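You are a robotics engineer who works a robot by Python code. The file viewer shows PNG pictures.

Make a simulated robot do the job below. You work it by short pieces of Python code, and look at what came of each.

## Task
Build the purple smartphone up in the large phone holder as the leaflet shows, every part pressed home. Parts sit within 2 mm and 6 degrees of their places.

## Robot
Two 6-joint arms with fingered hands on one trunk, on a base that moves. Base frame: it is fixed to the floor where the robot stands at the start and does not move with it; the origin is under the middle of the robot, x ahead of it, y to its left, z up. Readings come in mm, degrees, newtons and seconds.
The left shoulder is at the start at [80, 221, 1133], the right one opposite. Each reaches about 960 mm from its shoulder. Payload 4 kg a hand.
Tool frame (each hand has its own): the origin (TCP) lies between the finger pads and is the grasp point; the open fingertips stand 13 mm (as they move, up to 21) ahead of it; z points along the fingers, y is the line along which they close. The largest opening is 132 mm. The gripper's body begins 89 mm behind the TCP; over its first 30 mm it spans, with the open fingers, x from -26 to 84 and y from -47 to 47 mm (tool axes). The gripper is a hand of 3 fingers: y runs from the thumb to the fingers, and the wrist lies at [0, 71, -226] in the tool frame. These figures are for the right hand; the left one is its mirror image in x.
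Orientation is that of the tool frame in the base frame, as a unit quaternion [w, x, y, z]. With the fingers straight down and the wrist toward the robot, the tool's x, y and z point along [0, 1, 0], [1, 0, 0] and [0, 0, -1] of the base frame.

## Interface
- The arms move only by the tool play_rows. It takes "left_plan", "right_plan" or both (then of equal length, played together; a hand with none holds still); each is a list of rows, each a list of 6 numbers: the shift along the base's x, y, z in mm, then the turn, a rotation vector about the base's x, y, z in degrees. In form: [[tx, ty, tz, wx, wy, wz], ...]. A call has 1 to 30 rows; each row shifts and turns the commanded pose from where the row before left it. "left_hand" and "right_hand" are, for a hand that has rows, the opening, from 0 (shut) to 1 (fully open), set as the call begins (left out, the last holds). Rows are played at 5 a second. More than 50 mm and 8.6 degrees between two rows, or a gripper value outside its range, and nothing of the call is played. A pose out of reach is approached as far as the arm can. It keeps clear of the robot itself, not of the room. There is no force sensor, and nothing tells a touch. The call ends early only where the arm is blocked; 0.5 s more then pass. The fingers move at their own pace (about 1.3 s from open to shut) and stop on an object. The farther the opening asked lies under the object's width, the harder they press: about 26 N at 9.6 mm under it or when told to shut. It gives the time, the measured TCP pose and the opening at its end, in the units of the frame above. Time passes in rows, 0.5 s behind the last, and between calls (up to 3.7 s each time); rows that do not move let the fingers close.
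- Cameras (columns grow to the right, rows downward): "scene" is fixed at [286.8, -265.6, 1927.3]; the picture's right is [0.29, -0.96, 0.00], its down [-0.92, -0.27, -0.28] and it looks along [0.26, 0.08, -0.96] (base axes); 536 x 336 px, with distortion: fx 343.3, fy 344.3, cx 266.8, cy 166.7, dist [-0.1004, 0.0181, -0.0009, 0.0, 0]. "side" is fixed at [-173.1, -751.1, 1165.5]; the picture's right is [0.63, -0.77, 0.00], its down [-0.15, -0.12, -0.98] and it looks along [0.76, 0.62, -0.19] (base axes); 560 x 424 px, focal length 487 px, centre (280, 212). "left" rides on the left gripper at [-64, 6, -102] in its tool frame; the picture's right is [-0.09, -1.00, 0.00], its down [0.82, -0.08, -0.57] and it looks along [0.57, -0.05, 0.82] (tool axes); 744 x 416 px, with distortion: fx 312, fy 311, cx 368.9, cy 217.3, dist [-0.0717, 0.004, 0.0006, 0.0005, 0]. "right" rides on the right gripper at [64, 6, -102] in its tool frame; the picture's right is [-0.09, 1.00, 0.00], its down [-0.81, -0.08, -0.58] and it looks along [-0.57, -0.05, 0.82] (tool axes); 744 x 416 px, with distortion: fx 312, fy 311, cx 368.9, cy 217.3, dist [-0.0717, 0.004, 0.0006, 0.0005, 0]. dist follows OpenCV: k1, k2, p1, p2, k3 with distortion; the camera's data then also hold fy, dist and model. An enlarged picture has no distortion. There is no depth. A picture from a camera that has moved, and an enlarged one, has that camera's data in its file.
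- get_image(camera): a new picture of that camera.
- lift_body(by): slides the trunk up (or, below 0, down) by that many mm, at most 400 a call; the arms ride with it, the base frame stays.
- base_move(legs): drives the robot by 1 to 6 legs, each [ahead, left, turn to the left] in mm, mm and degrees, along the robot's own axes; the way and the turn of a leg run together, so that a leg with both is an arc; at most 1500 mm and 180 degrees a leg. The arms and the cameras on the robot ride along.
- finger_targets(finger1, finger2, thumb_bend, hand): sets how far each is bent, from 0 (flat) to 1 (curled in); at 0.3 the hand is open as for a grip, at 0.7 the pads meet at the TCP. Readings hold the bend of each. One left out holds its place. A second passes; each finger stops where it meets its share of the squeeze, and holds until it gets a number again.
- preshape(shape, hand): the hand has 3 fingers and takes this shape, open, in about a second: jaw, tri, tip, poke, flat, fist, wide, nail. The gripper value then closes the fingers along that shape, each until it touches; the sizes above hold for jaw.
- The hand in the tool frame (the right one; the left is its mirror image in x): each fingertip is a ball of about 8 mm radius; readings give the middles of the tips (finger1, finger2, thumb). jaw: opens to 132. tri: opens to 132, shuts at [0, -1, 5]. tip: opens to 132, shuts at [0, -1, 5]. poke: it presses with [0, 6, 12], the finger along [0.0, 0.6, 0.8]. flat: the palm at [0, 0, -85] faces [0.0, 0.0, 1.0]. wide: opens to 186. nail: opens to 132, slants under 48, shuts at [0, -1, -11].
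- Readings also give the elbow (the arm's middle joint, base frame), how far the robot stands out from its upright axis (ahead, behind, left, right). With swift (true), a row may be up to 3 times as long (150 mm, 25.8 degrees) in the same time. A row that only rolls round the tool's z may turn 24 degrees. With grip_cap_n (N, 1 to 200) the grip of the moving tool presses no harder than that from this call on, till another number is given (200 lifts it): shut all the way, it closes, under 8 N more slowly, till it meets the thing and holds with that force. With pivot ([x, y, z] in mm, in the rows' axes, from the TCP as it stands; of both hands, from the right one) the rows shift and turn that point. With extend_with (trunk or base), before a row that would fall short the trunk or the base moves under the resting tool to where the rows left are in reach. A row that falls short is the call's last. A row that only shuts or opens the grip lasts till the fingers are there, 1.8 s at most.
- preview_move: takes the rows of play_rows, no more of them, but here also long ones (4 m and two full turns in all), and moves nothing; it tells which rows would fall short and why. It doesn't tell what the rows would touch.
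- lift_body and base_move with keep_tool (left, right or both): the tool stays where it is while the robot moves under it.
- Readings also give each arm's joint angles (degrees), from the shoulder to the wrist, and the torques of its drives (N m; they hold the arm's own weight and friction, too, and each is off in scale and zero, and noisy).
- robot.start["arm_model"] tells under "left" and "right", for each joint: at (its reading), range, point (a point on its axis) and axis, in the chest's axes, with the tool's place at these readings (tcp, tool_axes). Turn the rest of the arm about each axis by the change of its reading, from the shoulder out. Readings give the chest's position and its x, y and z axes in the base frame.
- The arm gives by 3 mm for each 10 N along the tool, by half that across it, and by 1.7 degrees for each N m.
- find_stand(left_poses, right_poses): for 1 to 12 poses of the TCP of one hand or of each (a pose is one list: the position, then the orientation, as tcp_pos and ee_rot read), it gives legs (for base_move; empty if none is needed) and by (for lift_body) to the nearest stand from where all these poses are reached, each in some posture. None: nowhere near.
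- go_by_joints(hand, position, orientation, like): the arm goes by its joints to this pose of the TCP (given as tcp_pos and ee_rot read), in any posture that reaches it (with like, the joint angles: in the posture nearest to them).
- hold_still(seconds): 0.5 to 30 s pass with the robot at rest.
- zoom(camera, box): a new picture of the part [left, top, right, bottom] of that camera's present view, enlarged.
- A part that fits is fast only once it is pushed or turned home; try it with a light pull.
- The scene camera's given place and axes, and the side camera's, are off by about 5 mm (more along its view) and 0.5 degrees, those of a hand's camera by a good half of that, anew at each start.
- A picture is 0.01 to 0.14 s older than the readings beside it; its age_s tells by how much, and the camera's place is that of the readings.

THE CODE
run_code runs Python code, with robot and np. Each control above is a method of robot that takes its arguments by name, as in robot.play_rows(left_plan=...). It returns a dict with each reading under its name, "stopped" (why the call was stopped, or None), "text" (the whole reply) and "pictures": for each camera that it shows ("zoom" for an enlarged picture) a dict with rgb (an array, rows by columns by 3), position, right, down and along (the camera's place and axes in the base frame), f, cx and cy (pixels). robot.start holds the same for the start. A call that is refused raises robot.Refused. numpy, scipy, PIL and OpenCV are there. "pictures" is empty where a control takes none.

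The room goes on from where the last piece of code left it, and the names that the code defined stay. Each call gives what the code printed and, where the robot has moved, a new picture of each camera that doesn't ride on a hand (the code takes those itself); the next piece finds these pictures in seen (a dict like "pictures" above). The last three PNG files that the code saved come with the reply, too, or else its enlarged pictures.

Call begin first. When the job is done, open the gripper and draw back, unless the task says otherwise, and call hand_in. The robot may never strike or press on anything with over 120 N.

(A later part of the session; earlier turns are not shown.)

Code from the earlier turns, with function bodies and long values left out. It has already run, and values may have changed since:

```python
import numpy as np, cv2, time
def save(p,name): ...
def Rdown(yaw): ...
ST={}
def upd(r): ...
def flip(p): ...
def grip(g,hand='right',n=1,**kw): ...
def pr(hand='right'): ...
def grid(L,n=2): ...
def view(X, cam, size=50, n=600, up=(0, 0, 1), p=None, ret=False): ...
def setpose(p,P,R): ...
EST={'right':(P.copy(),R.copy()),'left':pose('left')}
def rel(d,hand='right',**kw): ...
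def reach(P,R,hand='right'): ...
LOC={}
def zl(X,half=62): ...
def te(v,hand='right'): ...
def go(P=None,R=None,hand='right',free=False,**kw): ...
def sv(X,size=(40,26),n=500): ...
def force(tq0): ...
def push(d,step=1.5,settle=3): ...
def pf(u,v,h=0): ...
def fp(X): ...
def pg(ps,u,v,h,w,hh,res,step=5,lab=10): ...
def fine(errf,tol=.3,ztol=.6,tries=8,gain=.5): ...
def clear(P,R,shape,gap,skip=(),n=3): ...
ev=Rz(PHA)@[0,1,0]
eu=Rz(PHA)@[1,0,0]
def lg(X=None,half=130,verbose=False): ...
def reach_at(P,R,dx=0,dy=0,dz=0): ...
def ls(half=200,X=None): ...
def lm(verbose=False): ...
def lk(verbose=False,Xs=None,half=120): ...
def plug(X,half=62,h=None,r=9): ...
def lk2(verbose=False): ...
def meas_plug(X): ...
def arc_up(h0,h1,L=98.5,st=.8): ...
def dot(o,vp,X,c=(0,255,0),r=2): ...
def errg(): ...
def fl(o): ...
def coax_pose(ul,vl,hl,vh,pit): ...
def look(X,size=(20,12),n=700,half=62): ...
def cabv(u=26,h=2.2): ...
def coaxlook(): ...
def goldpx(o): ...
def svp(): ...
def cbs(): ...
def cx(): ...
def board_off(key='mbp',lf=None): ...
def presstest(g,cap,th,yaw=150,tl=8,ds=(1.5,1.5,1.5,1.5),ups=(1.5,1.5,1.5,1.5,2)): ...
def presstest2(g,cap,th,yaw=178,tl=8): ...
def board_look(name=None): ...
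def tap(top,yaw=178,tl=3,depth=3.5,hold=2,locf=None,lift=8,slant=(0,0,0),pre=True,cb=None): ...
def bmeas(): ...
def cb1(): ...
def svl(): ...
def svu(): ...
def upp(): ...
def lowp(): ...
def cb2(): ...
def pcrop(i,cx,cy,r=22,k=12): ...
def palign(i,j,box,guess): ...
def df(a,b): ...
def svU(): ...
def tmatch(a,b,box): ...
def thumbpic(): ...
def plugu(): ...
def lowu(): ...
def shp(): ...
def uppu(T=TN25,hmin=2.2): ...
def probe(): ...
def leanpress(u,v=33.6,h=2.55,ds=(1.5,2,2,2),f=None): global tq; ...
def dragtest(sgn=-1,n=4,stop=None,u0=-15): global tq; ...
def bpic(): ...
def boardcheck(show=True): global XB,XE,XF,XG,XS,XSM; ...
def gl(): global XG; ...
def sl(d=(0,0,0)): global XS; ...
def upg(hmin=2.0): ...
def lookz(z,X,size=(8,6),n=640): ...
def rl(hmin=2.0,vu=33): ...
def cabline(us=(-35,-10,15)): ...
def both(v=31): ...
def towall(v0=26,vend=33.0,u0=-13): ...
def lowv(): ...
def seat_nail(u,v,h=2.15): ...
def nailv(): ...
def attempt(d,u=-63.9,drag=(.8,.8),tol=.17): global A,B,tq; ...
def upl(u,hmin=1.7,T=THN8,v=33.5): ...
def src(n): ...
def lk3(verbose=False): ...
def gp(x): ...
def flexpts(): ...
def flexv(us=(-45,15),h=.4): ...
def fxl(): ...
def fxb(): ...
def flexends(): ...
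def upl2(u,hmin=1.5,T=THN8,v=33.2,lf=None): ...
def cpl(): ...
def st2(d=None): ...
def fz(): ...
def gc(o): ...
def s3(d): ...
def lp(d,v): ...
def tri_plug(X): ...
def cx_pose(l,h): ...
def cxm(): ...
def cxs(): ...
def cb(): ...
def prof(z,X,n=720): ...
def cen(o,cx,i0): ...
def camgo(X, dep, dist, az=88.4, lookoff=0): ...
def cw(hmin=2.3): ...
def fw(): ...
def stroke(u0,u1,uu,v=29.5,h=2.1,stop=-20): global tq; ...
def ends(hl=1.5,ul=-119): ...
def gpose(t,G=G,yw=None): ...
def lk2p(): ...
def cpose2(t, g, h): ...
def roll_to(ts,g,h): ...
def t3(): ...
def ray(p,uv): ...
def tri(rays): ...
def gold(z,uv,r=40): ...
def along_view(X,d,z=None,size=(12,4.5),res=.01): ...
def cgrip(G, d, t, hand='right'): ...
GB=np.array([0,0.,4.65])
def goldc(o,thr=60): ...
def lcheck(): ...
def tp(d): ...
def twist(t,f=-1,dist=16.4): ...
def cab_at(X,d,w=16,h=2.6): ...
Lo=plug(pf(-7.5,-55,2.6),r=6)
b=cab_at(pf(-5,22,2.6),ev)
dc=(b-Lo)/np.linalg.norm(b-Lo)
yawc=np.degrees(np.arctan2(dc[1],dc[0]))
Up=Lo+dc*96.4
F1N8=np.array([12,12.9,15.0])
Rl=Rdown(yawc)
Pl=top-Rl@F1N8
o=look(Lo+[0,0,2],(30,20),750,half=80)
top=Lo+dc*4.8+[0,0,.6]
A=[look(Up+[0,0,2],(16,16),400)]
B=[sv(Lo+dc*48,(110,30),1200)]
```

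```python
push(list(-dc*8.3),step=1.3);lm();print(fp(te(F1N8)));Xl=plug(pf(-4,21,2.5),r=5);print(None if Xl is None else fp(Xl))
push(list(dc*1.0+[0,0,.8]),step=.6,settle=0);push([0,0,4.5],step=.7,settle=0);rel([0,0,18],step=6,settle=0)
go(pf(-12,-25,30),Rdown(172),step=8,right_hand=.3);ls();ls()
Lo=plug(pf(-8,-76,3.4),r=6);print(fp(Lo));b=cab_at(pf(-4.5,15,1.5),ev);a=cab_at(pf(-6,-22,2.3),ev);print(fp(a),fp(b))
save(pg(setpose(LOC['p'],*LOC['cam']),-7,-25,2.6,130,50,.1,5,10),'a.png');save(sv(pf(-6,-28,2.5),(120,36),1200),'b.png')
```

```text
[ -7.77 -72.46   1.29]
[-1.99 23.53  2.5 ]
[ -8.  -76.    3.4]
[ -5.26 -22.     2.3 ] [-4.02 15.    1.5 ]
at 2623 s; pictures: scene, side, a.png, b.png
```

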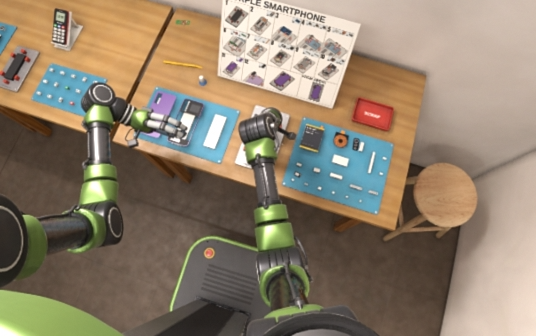

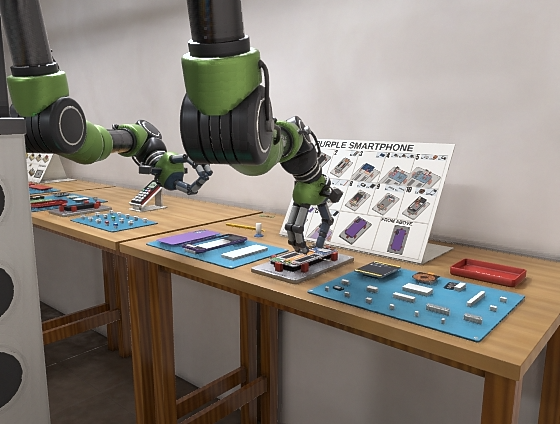

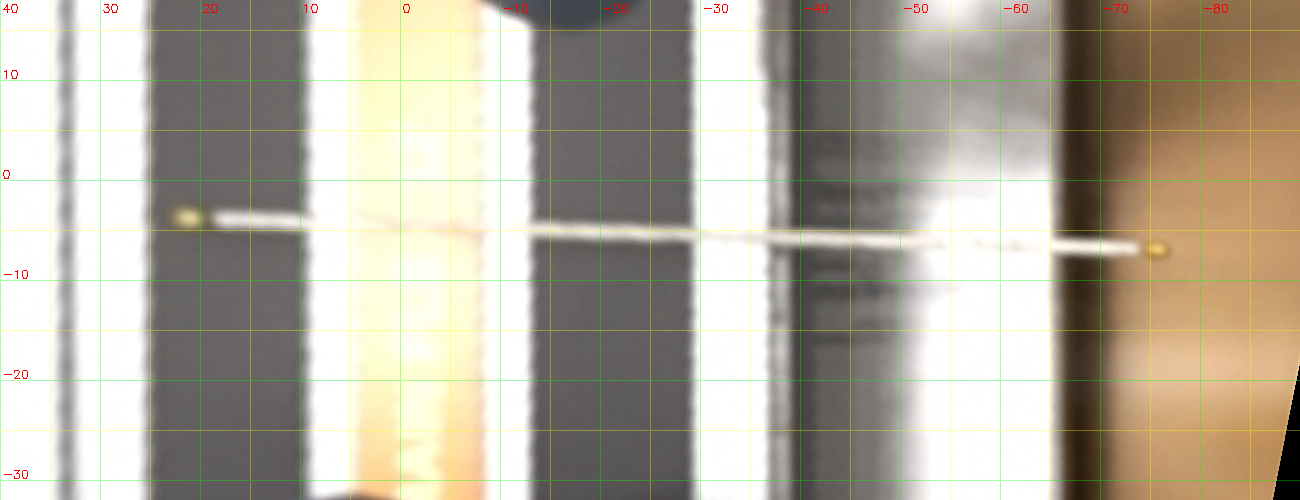

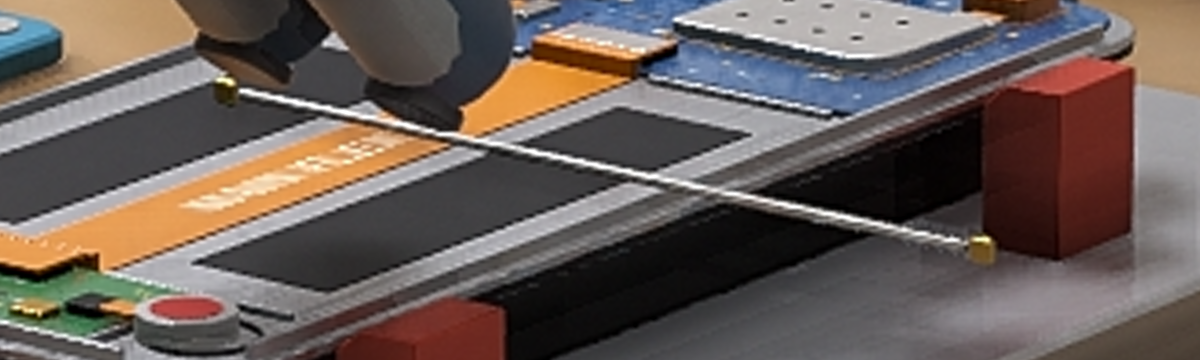

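```python
Lo=pf(-6.95,-75.5,3.4);Up=pf(-3.85,20.8,1.45)
A=[]
for X in (Up,Lo):
    vp=view(X+[0,0,1.2],'side',(12,9),600,ret=True);o=vp['rgb'].copy();dot(o,vp,[X+[0,0,1.2+k] for k in (-1,0,1)],(255,0,0));A.append(o)
for X in (Up,Lo):
    o=look(X,(12,9),600);dot(o,LOC['vp'],[X],(255,0,0));A.append(o)
save(grid(A,2),'a.png')
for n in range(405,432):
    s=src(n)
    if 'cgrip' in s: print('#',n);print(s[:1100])
```

```text
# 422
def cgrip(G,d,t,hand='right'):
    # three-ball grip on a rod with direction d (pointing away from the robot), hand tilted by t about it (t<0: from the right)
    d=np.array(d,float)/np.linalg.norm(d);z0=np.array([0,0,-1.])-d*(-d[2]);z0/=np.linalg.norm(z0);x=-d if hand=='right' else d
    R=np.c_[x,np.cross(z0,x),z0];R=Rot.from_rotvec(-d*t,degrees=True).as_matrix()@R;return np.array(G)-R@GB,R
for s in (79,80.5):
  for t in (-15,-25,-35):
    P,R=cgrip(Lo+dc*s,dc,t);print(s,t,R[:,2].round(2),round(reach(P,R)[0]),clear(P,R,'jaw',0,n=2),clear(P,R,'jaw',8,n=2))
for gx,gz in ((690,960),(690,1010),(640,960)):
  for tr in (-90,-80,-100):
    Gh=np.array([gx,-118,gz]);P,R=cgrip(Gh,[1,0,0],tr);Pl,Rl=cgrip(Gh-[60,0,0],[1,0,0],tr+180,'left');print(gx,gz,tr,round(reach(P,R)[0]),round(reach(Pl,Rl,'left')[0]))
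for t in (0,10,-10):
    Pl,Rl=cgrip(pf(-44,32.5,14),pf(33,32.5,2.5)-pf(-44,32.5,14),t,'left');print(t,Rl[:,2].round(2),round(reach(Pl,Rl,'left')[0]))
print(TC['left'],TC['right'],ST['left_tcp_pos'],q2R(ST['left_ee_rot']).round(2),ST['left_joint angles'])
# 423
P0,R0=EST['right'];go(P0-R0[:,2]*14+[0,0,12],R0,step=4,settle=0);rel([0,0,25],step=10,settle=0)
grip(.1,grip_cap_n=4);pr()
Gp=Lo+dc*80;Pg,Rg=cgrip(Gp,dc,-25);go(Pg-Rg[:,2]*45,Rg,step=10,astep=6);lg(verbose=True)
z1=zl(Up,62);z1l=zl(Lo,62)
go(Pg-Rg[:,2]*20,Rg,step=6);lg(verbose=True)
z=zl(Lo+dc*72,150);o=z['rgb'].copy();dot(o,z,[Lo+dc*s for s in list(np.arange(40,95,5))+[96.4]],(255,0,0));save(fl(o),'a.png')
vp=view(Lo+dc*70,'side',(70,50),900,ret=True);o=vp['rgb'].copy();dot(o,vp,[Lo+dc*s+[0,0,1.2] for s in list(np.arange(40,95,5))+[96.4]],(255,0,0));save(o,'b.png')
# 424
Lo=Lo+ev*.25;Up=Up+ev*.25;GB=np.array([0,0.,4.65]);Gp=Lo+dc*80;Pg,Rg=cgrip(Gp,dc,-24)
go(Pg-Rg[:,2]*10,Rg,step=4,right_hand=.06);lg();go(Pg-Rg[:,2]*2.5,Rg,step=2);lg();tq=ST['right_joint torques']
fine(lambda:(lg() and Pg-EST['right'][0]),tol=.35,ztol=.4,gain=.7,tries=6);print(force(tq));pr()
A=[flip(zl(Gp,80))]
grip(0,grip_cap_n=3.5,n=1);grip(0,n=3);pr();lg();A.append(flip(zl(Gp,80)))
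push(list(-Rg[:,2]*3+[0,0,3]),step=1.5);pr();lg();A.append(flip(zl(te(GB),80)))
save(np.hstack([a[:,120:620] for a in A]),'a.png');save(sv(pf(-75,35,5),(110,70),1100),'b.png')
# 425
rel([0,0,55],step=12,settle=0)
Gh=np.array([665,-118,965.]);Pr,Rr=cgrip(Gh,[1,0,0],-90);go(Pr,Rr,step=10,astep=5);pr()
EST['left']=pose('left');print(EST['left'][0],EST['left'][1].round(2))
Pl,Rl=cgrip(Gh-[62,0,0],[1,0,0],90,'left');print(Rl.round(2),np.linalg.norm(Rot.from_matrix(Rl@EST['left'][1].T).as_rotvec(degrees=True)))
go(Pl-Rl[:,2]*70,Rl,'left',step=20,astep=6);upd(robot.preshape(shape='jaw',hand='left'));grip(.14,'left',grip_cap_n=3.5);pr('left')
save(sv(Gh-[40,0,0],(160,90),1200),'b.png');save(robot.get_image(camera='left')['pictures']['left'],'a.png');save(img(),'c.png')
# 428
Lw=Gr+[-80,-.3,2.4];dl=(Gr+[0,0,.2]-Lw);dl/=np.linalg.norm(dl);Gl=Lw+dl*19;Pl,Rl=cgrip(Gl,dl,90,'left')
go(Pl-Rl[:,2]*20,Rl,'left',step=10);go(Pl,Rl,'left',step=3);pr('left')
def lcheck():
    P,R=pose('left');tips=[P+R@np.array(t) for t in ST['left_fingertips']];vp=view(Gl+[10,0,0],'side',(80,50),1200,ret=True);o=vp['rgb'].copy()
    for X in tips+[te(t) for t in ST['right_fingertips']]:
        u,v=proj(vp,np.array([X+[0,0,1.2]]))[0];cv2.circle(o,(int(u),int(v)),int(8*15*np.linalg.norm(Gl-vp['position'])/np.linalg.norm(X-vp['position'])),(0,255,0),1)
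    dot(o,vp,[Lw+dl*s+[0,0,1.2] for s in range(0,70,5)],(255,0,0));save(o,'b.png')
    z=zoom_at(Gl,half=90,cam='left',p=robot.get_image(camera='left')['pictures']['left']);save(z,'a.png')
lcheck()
at 2623 s; pictures: a.png
```

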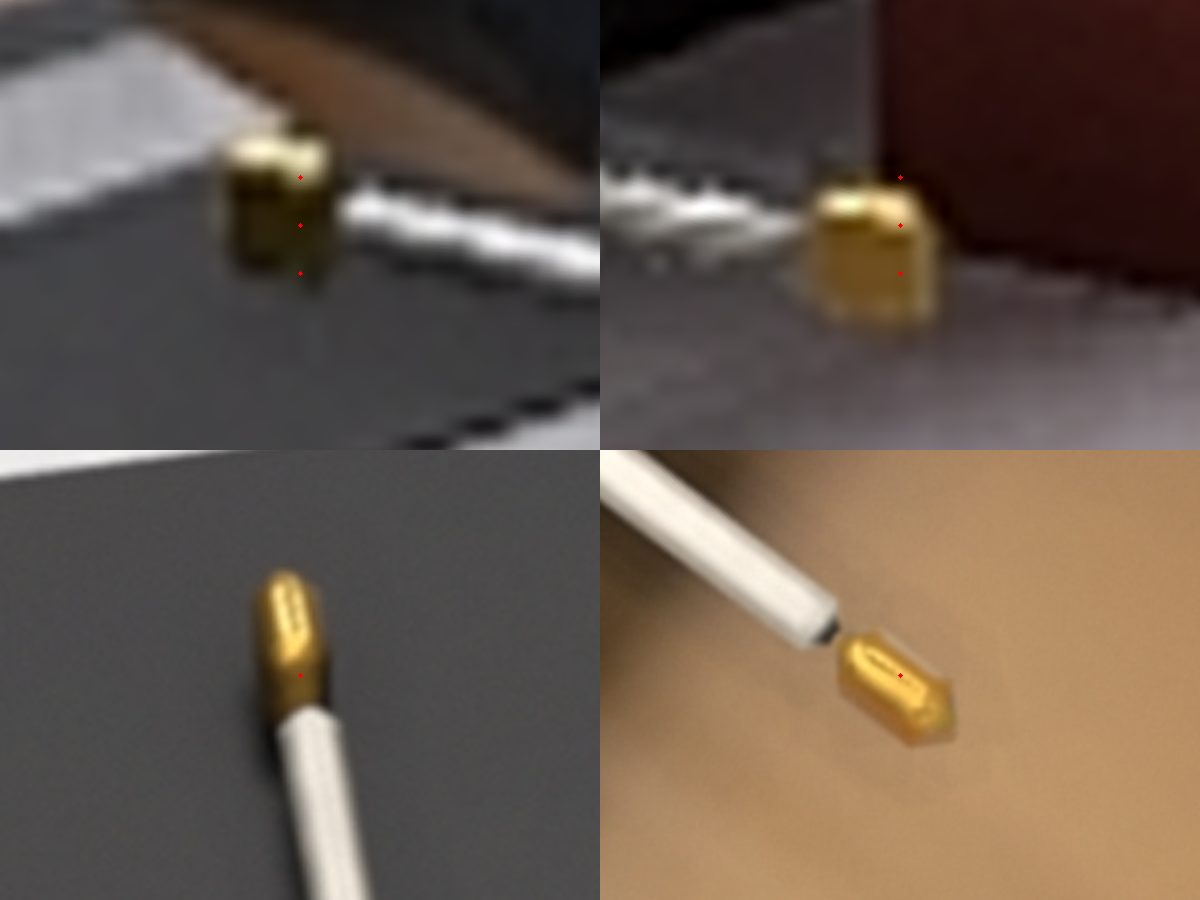

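```python
Lo=pf(-6.95,-75.5,2.45);Up=pf(-3.85,20.9,1.45);dc=(Up-Lo)/np.linalg.norm(Up-Lo)
Gp=Lo+dc*16;Pg,Rg=cgrip(Gp,dc,0);print(reach(Pg,Rg)[0],clear(Pg,Rg,'jaw',0,n=3),clear(Pg,Rg,'jaw',8,n=2))
go(Pg+[0,0,25],Rg,step=8,right_hand=.09);print(lm(True)[0]-Pg)
go(Pg+[0,0,10],Rg,step=4,right_hand=.06);lm();go(Pg+[0,0,2.5],Rg,step=2);lm();tq=ST['right_joint torques']
fine(lambda:(lm() and Pg-EST['right'][0]),tol=.35,ztol=.4,gain=.7,tries=6);print(force(tq));pr()
z=zl(Gp,110);o=z['rgb'].copy();dot(o,z,[Lo+dc*s for s in np.arange(0,60,4)],(255,0,0));save(fl(o),'a.png');save(sv(Gp,(70,40),1000),'b.png')
```

```text
23.33052892617991 [(2.4, 'floor', 'f2'), (3.0, 'wallR', 'f2'), (6.0, 'plate', 'f2n')] [(2.3, 'floor', 'f2'), (2.9, 'wallR', 'f2')]
loc_edges [ 0.26  0.77 -0.47  0.01 -0.02  0.01] (106, 110, 0.017)
[ 0.27  0.78 24.53]
  e [ 0.54 -0.83 -2.35];  e [ 0.15 -0.12 -0.62];  e [-0.05  0.64  0.  ];  e [-0.05  0.37 -0.41];  e [0.   0.06 0.54];  e [ 0.07 -0.16  0.17]; ok
0.8304047764250012
[664.8, -194.4, 873.0] 10.0 jaw [0.67, 0.68, 0.67] [[11.9, 12.5, 4.7], [-12.0, 11.9, 5.1], [0.2, -13.0, 3.7]]
at 2632 s; pictures: scene, side, a.png, b.png
```

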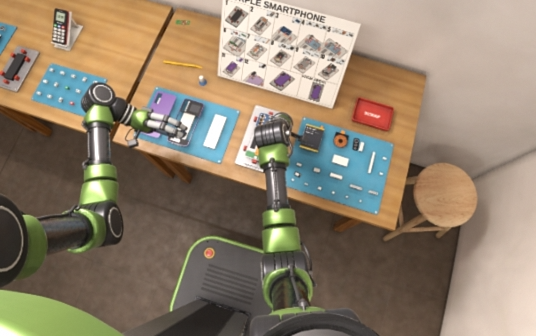

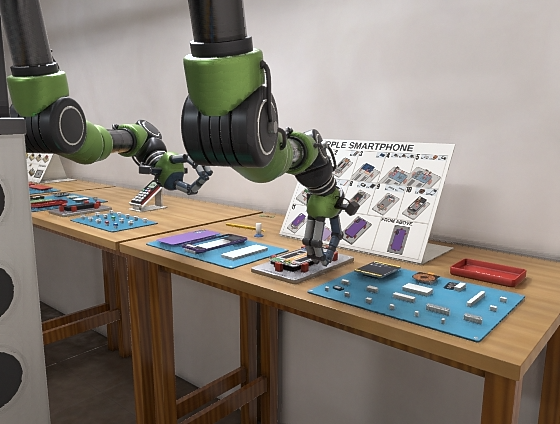

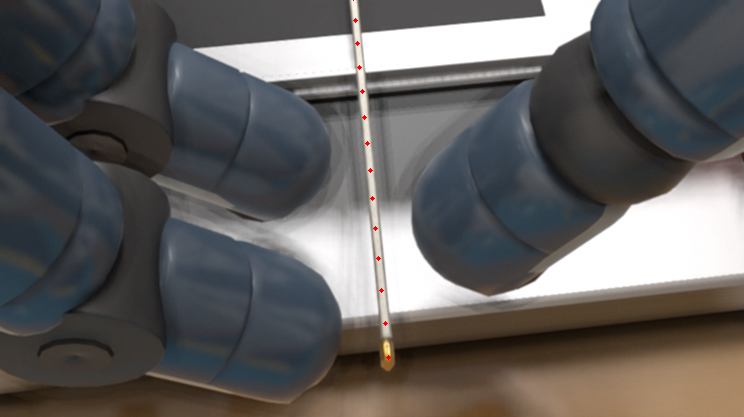

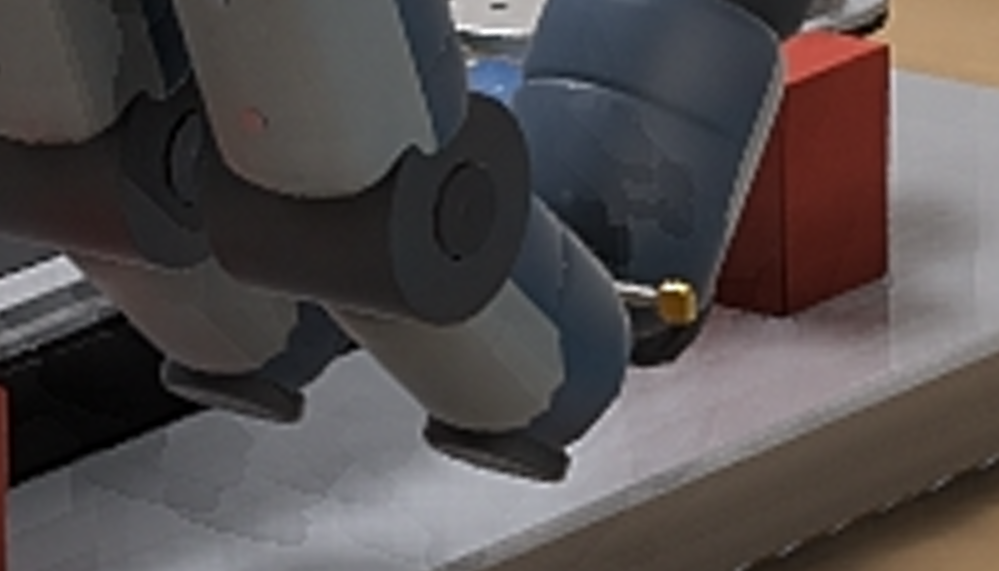

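```python
grip(0,grip_cap_n=3.5,n=1);grip(0,n=3);pr();lm();A=[flip(zl(Gp,110))]
push([0,0,10],step=2);pr();lm();A.append(flip(zl(te(GB),110)))
save(np.hstack([a[:,120:620] for a in A]),'a.png');save(sv(pf(-6,-28,10),(120,46),1200),'b.png')
```

```text
[664.9, -194.4, 873.0] 0.0 jaw [0.7, 0.7, 0.7] [[12.2, 7.4, 6.4], [-12.2, 7.1, 5.8], [-0.1, -8.2, 4.9]]
[664.0, -194.0, 883.7] 0.0 jaw [0.7, 0.7, 0.7] [[12.2, 7.4, 6.4], [-12.2, 7.1, 5.8], [-0.1, -8.2, 4.9]]
at 2636 s; pictures: scene, side, a.png, b.png
```

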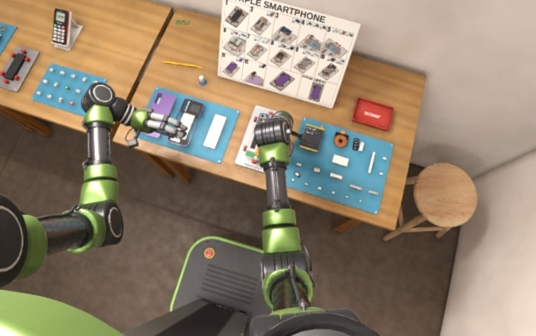

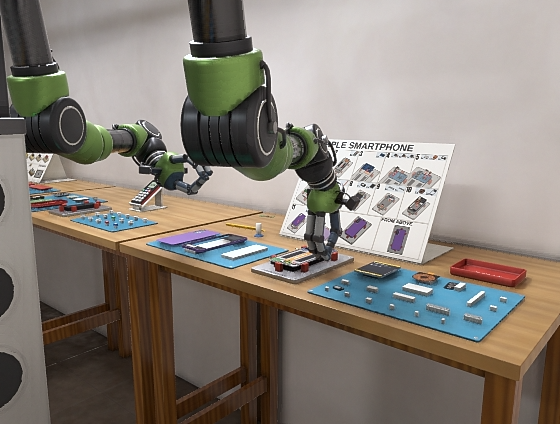

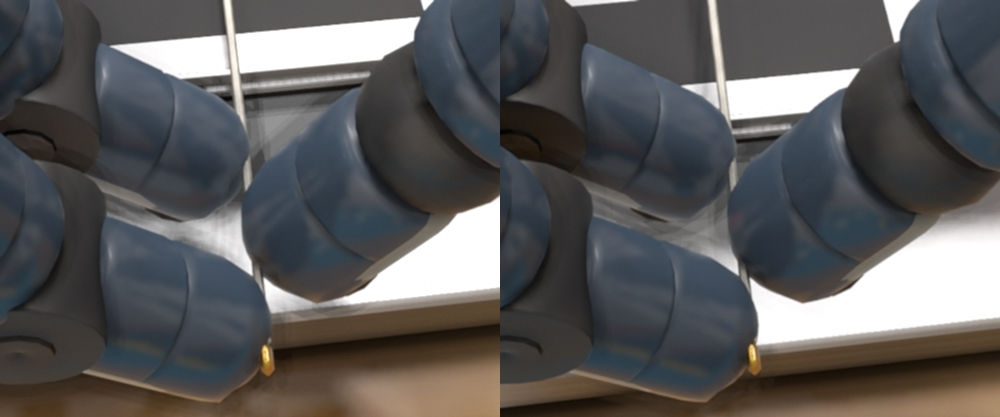

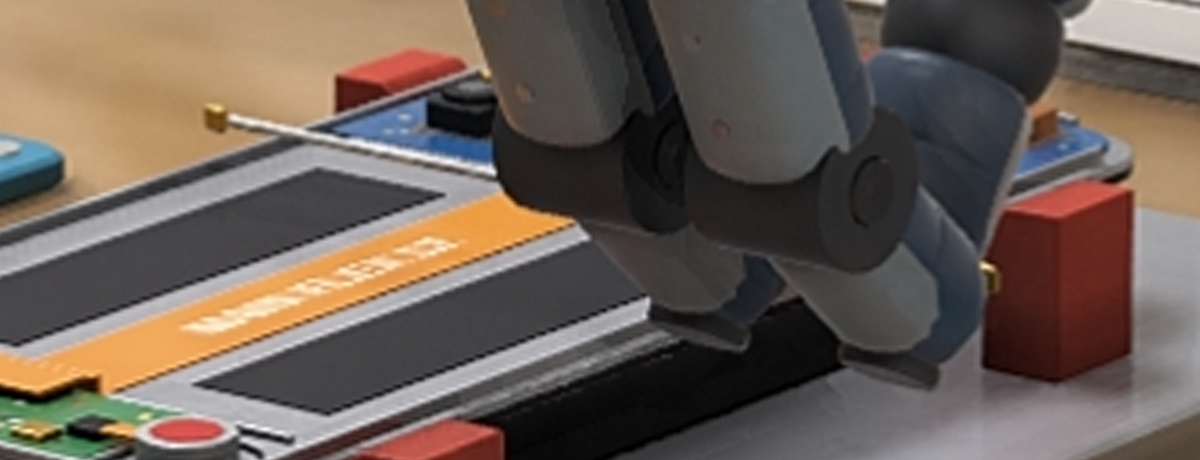

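```python
rel([0,0,16],step=5);lm();pr()
LT=np.array([16,-.4,4.65]);UT=np.array([-80.4,-.4,4.65])
A=[];VP=[]
for T in (UT,LT):
    o=look(te(T),(16,12),600);VP.append(LOC['vp']);dot(o,LOC['vp'],[te(T)],(255,0,0));A.append(o)
for T in (UT,LT):
    vp=view(te(T)+[0,0,1.2],'side',(16,12),600,ret=True);VP.append(vp);o=vp['rgb'].copy();dot(o,vp,[te(T)+[0,0,1.2]],(255,0,0));A.append(o)
save(grid(A,2),'a.png')
```

```text
[665.1, -193.1, 899.3] 0.0 jaw [0.7, 0.7, 0.7] [[12.2, 7.4, 6.4], [-12.2, 7.1, 5.8], [-0.1, -8.2, 4.9]]
at 2637 s; pictures: scene, side, a.png
```

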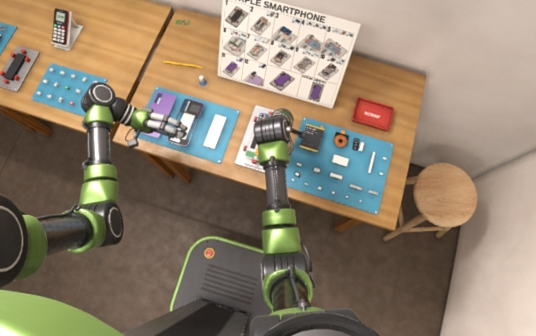

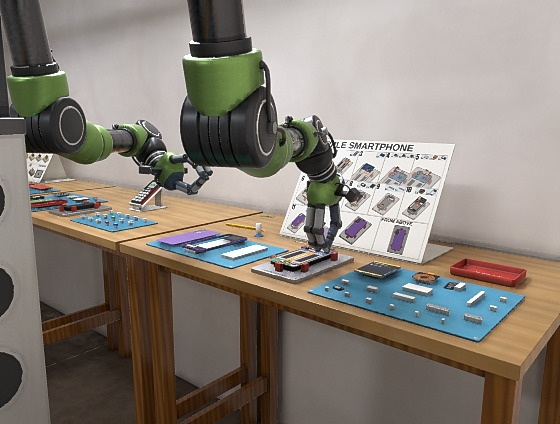

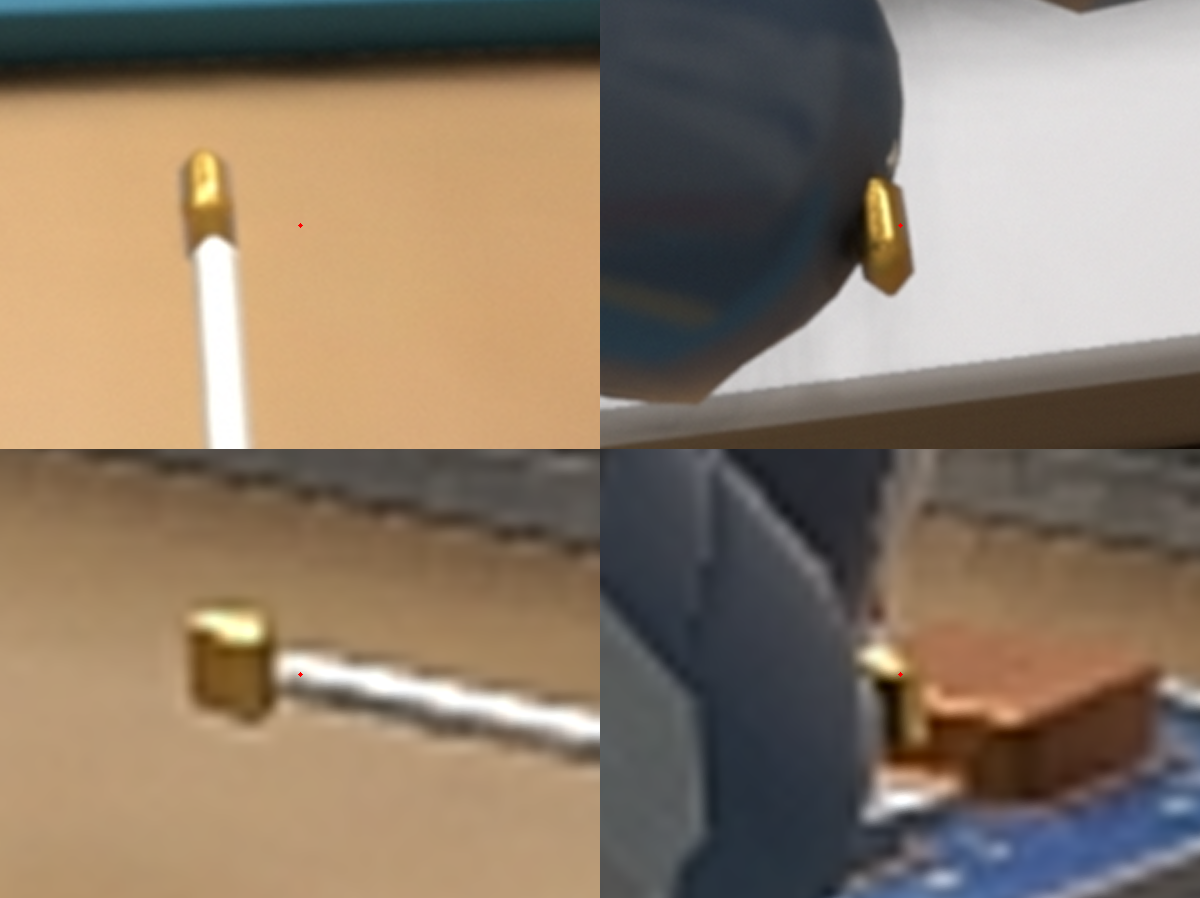

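```python
P,R=EST['right']
c,d=ray(VP[1],(288,236));s=((P+R@[0,0,4.9])-c)@R[:,2]/(d@R[:,2]);Ln=c+d*s;LT=R.T@(Ln-P)
c,d=ray(VP[0],(208,205));ss=np.linspace(150,200,501);k=np.argmin(abs(np.linalg.norm(c+ss[:,None]*d-Ln,axis=1)-96.4));UT=R.T@(c+ss[k]*d-P);print(LT,UT)
print(R.T@(tri([ray(VP[0],(208,205)),(ray(VP[2],(250,213))[0]-[0,0,1.2],ray(VP[2],(250,213))[1])])[0]-P))
for t in (40,30,20,0,-15,-25,-35,-40,-45,-50):
    Pg,Rg=cgrip(Gp+eu*10,dc,-t);print(t,Rg[:,2].round(2),[round(reach_at(Pg,Rg,dx,dy,dz)[0]) for dx,dy,dz in ((0,0,0),(0,0,60),(0,0,-100),(60,0,60),(0,-200,60),(0,200,60))],clear(Pg,Rg,'jaw',0,n=1),clear(Pg,Rg,'jaw',7,n=2))
d2=eu*96-np.array([0,0,1.])
for t in (-40,-45,-50,-55,-60):
    Pg,Rg=cgrip(pf(-103,19,2.4),d2,t);print(t,round(reach(Pg,Rg)[0]),clear(Pg,Rg,'jaw',0,n=2),clear(Pg,Rg,'jaw',5,n=2))
```

```text
[16.19 -0.06  4.9 ] [-80.16   2.05   3.78]
[-80.09   2.05   3.78]
40 [-0.64  0.03 -0.77] [-8, -33, 9, -3, -75, -34] [(2.2, 'plate', 'thn')] [(-0.0, 'plate', 'thn'), (5.2, 'wallR', 'f2')]
30 [-0.5   0.02 -0.87] [12, -8, 10, 14, -53, -19] [(2.6, 'plate', 'thn')] [(0.9, 'plate', 'thn'), (4.3, 'wallR', 'f2')]
20 [-0.34  0.01 -0.94] [14, 17, 12, 18, -33, -24] [(3.3, 'floor', 'f2')] [(2.2, 'plate', 'thn'), (3.5, 'wallR', 'f2')]
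0 [-0.   -0.01 -1.  ] [23, 29, 17, 31, -3, -19] [(2.4, 'floor', 'f2')] [(2.3, 'floor', 'f2'), (2.9, 'wallR', 'f2')]
-15 [ 0.26 -0.03 -0.97] [39, 50, 26, 55, 10, -13] [(2.2, 'floor', 'f2')] [(2.1, 'floor', 'f2'), (2.7, 'wallR', 'f2')]
-25 [ 0.42 -0.03 -0.91] [59, 48, 37, 57, 6, -9] [(2.0, 'floor', 'f2')] [(1.8, 'floor', 'f2'), (2.3, 'plate', 'f2n')]
-35 [ 0.57 -0.04 -0.82] [60, 44, 56, 52, -6, 12] [(1.6, 'floor', 'f2')] [(-0.6, 'cl4', 'f2'), (0.5, 'plate', 'f2n')]
-40 [ 0.64 -0.05 -0.77] [58, 40, 57, 49, -13, 4] [(-1.1, 'cl4', 'f2')] [(-4.1, 'cl4', 'f2'), (-0.3, 'plate', 'f2n')]
-45 [ 0.71 -0.05 -0.71] [52, 35, 56, 44, -21, 1] [(-4.6, 'cl4', 'f2')] [(-7.6, 'cl4', 'f2'), (-1.7, 'plate', 'f2')]
-50 [ 0.76 -0.05 -0.64] [42, 28, 56, 38, -29, -2] [(-8.1, 'cl4', 'f2')] [(-9.0, 'cl4', 'f2'), (-4.4, 'plate', 'f2')]
-40 28 [(2.3, 'plate', 'thn'), (2.5, 'cl6', 'th')] [(0.7, 'plate', 'thn'), (2.6, 'cl6', 'th')]
-45 31 [(2.3, 'plate', 'th'), (2.6, 'cl6', 'th')] [(0.5, 'plate', 'th'), (2.6, 'cl6', 'th')]
-50 33 [(1.8, 'plate', 'th'), (2.6, 'cl6', 'th')] [(-0.2, 'plate', 'th'), (2.6, 'cl6', 'th')]
-55 36 [(1.3, 'plate', 'th'), (2.6, 'cl6', 'th')] [(-0.8, 'plate', 'th'), (2.6, 'cl6', 'th')]
-60 38 [(-1.3, 'plate', 'th'), (2.6, 'cl6', 'th')] [(-3.5, 'plate', 'th'), (2.6, 'cl6', 'th')]
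at 2637 s; pictures: none, as the robot has not moved
```

```python
HT=UT.copy();GT=LT+(UT-LT)*16.2/96.4
g=pf(-103,19,28);h=pf(-22.8,19,26.5);P1,R1=cpose2(0,g,h);print(reach(P1,R1)[0])
go(P1,R1,step=10,astep=7);pr()
roll_to(np.arange(-8,-57,-8),g,h);lg(verbose=True);pr();print(fp(te(GT)),fp(te(HT)))
g=pf(-103,19,12);h=pf(-22.8,19,10.3);go(*cpose2(-56,g,h),step=4);lg();print(fp(te(GT)),fp(te(HT)))
A=[]
for T in (HT,LT):
    o=look(te(T),(16,12),600);dot(o,LOC['vp'],[te(T)],(255,0,0));A.append(o)
save(grid(A,2),'a.png');save(sv(pf(-75,19,5),(120,66),1200),'b.png');save(flip(LOC['p']),'c.png')
```

```text
0.988023664258705
[568.5, -114.1, 899.6] 0.0 jaw [0.7, 0.7, 0.7] [[12.2, 7.4, 6.4], [-12.2, 7.1, 5.8], [0.5, -6.9, 3.9]]
loc n 24 [-1.12  0.4  -0.82  0.07  0.   -0.07] res 0.017
[568.4, -118.5, 895.9] 0.0 jaw [0.7, 0.7, 0.7] [[12.2, 7.4, 6.4], [-12.2, 7.1, 5.8], [-0.6, -8.1, 5.1]]
[-104.04   19.38   27.29] [-23.87  19.28  25.67]
[-102.74   18.81   12.64] [-22.57  18.75  11.21]
at 2646 s; pictures: scene, side, a.png, b.png, c.png
```

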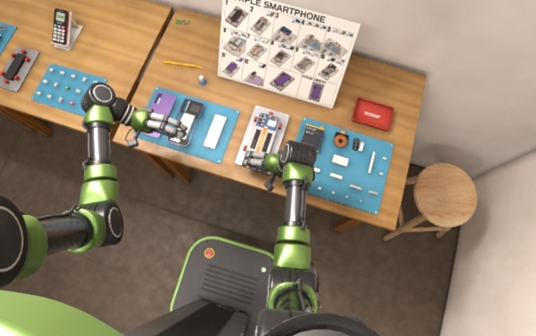

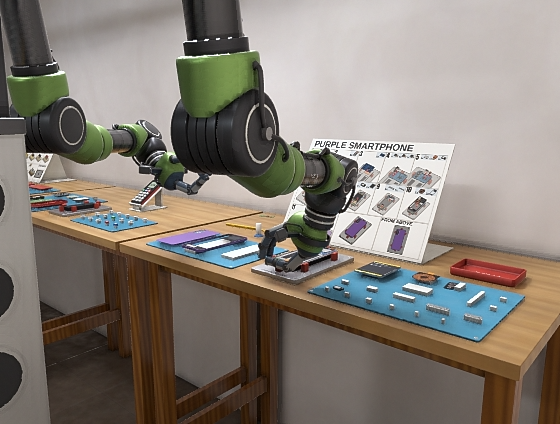

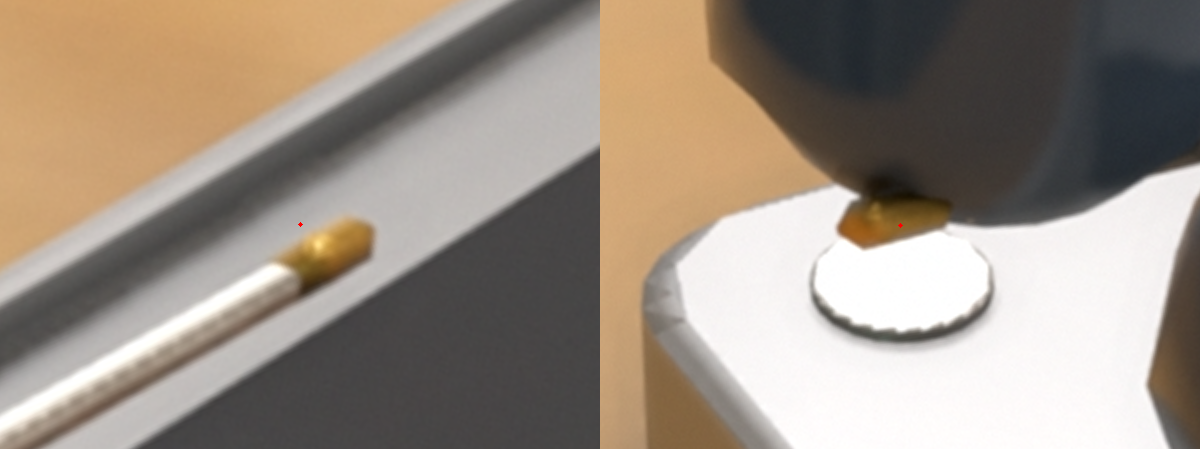

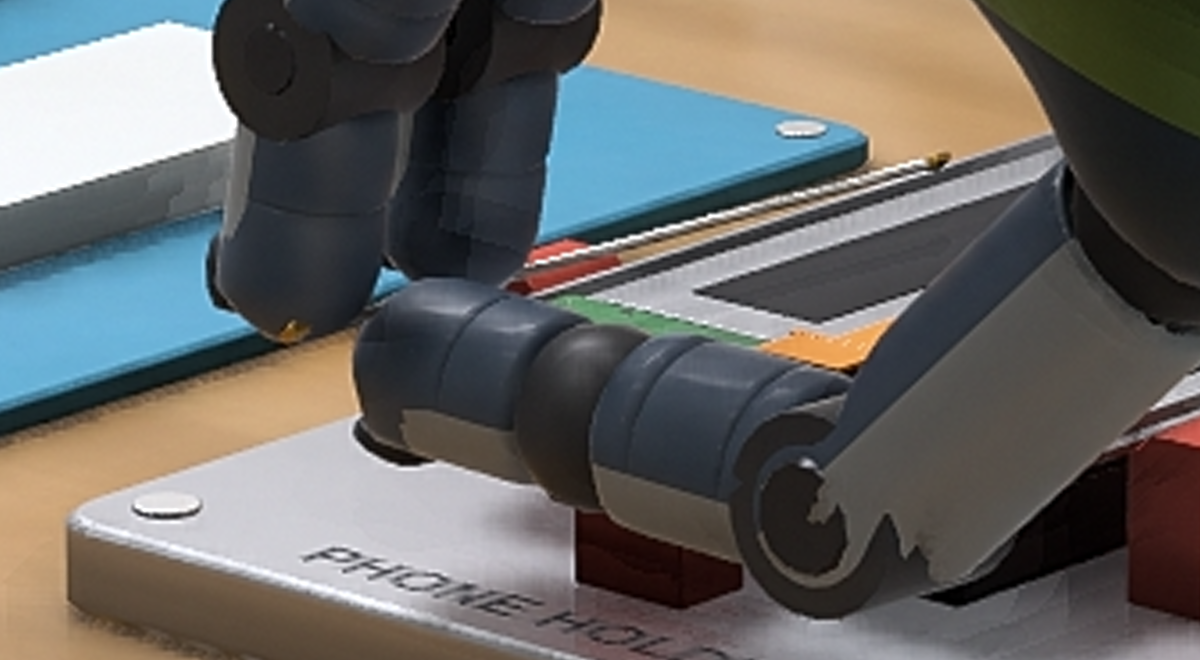

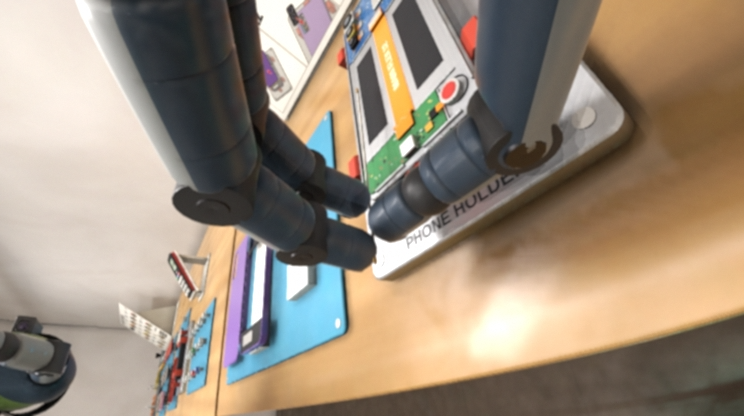

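```python
o=look(te(HT),(16,12),600);P,R=EST['right'];c,d=ray(LOC['vp'],(327,255));ss=np.linspace(150,200,501);k=np.argmin(abs(np.linalg.norm(c+ss[:,None]*d-te(LT),axis=1)-96.4));HT=R.T@(c+ss[k]*d-P);GT=LT+(HT-LT)*16.2/96.4;print(HT,fp(te(HT)))
g=pf(-103.3,19,6.5);h=pf(-23.1,19,4.6);go(*cpose2(-55,g,h),step=2,astep=2);lg();print(fp(te(GT)),fp(te(HT)))
tq=ST['right_joint torques']
for k in range(5):
    c=fp(te(GT));rem=c[2]-3.2
    if rem<.3: break
    push(list(eu*np.clip(-103.3-c[0],-.4,.4)+[0,0,-min(rem,1.2)]),step=1.2);lg();f=force(tq);print(fp(te(GT)),fp(te(HT)),round(f,1))
    if f>2.5: break
save(grid([look(te(HT),(16,12),600),look(te(GT)+eu*23,(16,12),600)],2),'a.png');save(sv(pf(-75,10,0),(120,66),1200),'b.png')
```

```text
[-80.22   1.     3.5 ] [-22.54  17.93  10.49]
[-103.37   18.9     6.56] [-23.17  18.81   4.51]
[-103.38   19.      4.65] [-23.17  18.85   2.78] -1.7
[-103.38   19.17    4.06] [-23.18  19.06   2.15] -1.2
[-102.4    18.94    3.14] [-22.2   18.83   1.28] -2.3
at 2650 s; pictures: scene, side, a.png, b.png
```

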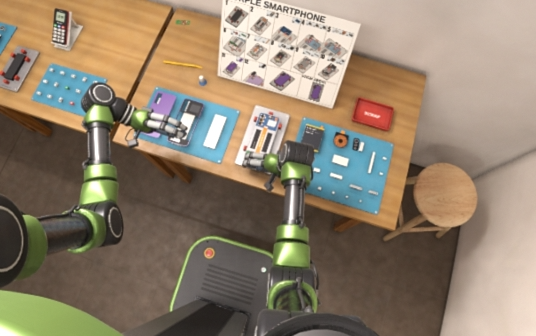

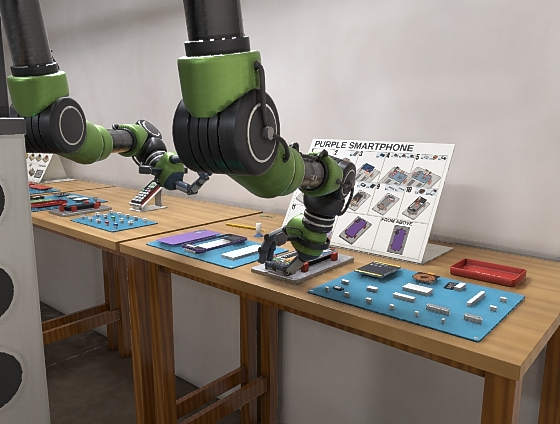

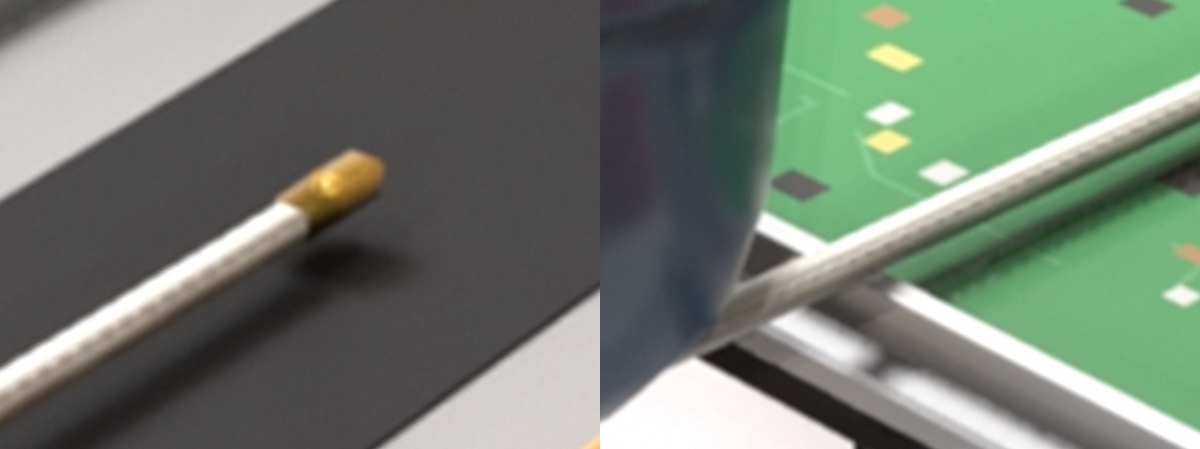

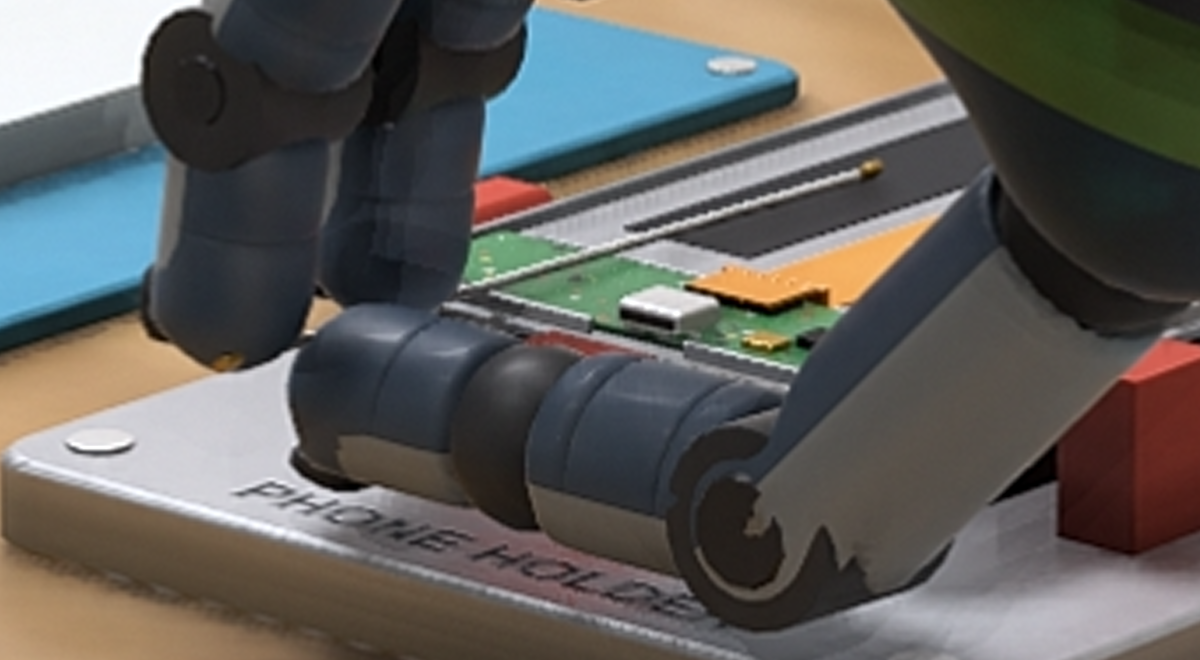

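```python
Xf=te(HT)
upd(robot.finger_targets(finger1=.665,finger2=.665,thumb_bend=.68,hand='right'));upd(robot.hold_still(seconds=.6));pr();lg();print(fp(te(GT)))
save(grid([look(Xf,(16,12),600),look(te(LT),(16,12),600)],2),'a.png');save(sv(pf(-75,10,0),(120,66),1200),'b.png')
```

```text
[571.6, -118.0, 872.1] 13.2 fingers [0.66, 0.66, 0.69] [[11.6, 14.6, 6.5], [-11.7, 14.5, 6.3], [-0.2, -11.8, 4.7]]
[-102.35   19.1     2.96]
at 2652 s; pictures: scene, side, a.png, b.png
```

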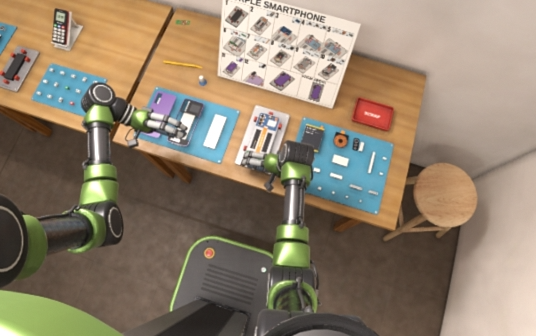

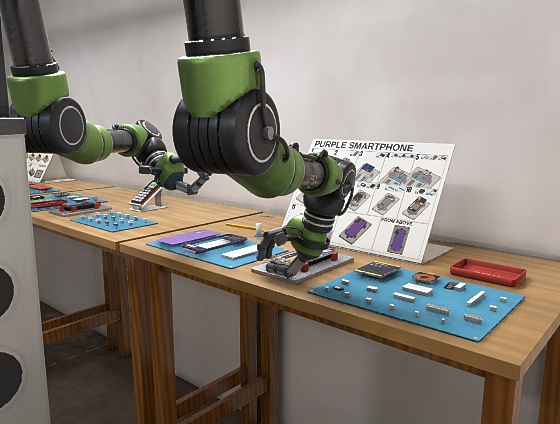

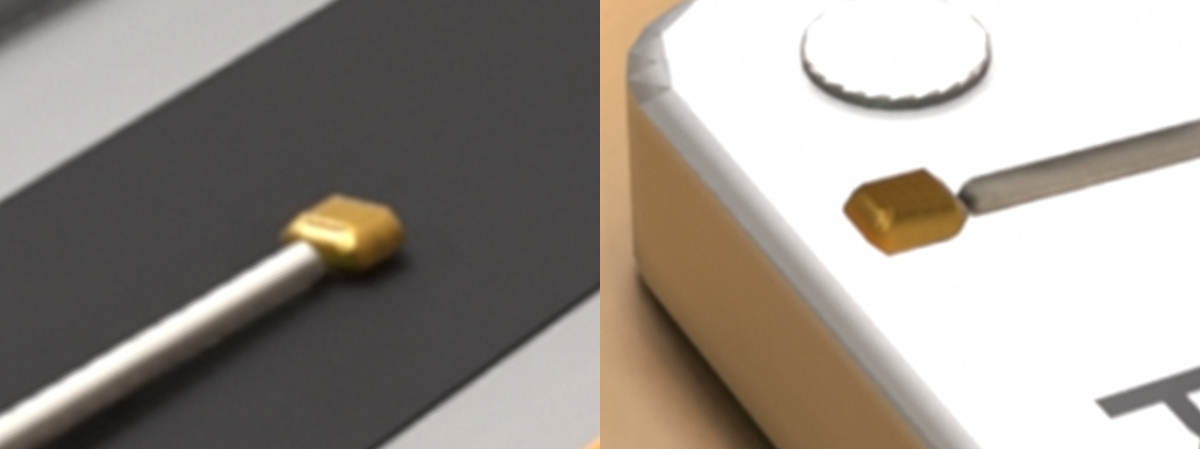

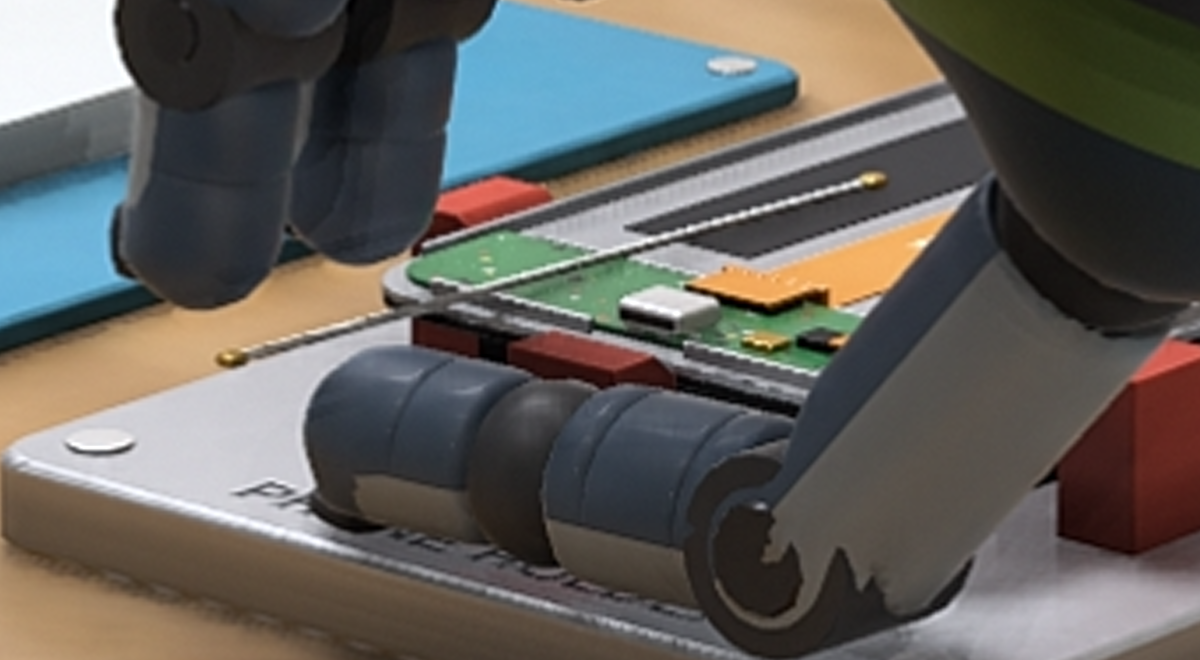

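```python
o=look(Xf,(16,12),600);rF=[ray(LOC['vp'],(345,232))];o=look(te(LT),(16,12),600);rN=[ray(LOC['vp'],(305,211))]
g=pf(-102.6,19,4.6);h=pf(-22.4,19,2.4)
push([0,0,1.3],step=1.3,settle=0);grip(.1,grip_cap_n=3.5);pr()
roll_to(np.arange(-48,-11,6),g,h);lg();pr();print(fp(te(GT)))
A=[];VP=[]
for X in (pf(-21.5,18.5,.8),pf(-118.3,19,3.5)):
    A.append(look(X,(12,9),600));VP.append(LOC['vp'])
save(grid(A,2),'a.png');save(sv(pf(-75,10,0),(120,66),1200),'b.png');save(flip(zl(te(GB),120)),'c.png')
```

```text
[571.8, -118.0, 873.1] 10.9 jaw [0.65, 0.66, 0.67] [[12.6, 15.1, 5.8], [-11.7, 14.5, 6.3], [0.2, -14.4, 4.0]]
[570.5, -114.7, 875.6] 12.9 jaw [0.66, 0.66, 0.66] [[12.1, 13.5, 5.4], [-11.7, 14.5, 6.3], [-0.1, -16.3, 4.0]]
[-102.73   19.34    5.16]
at 2655 s; pictures: scene, side, a.png, b.png, c.png
```

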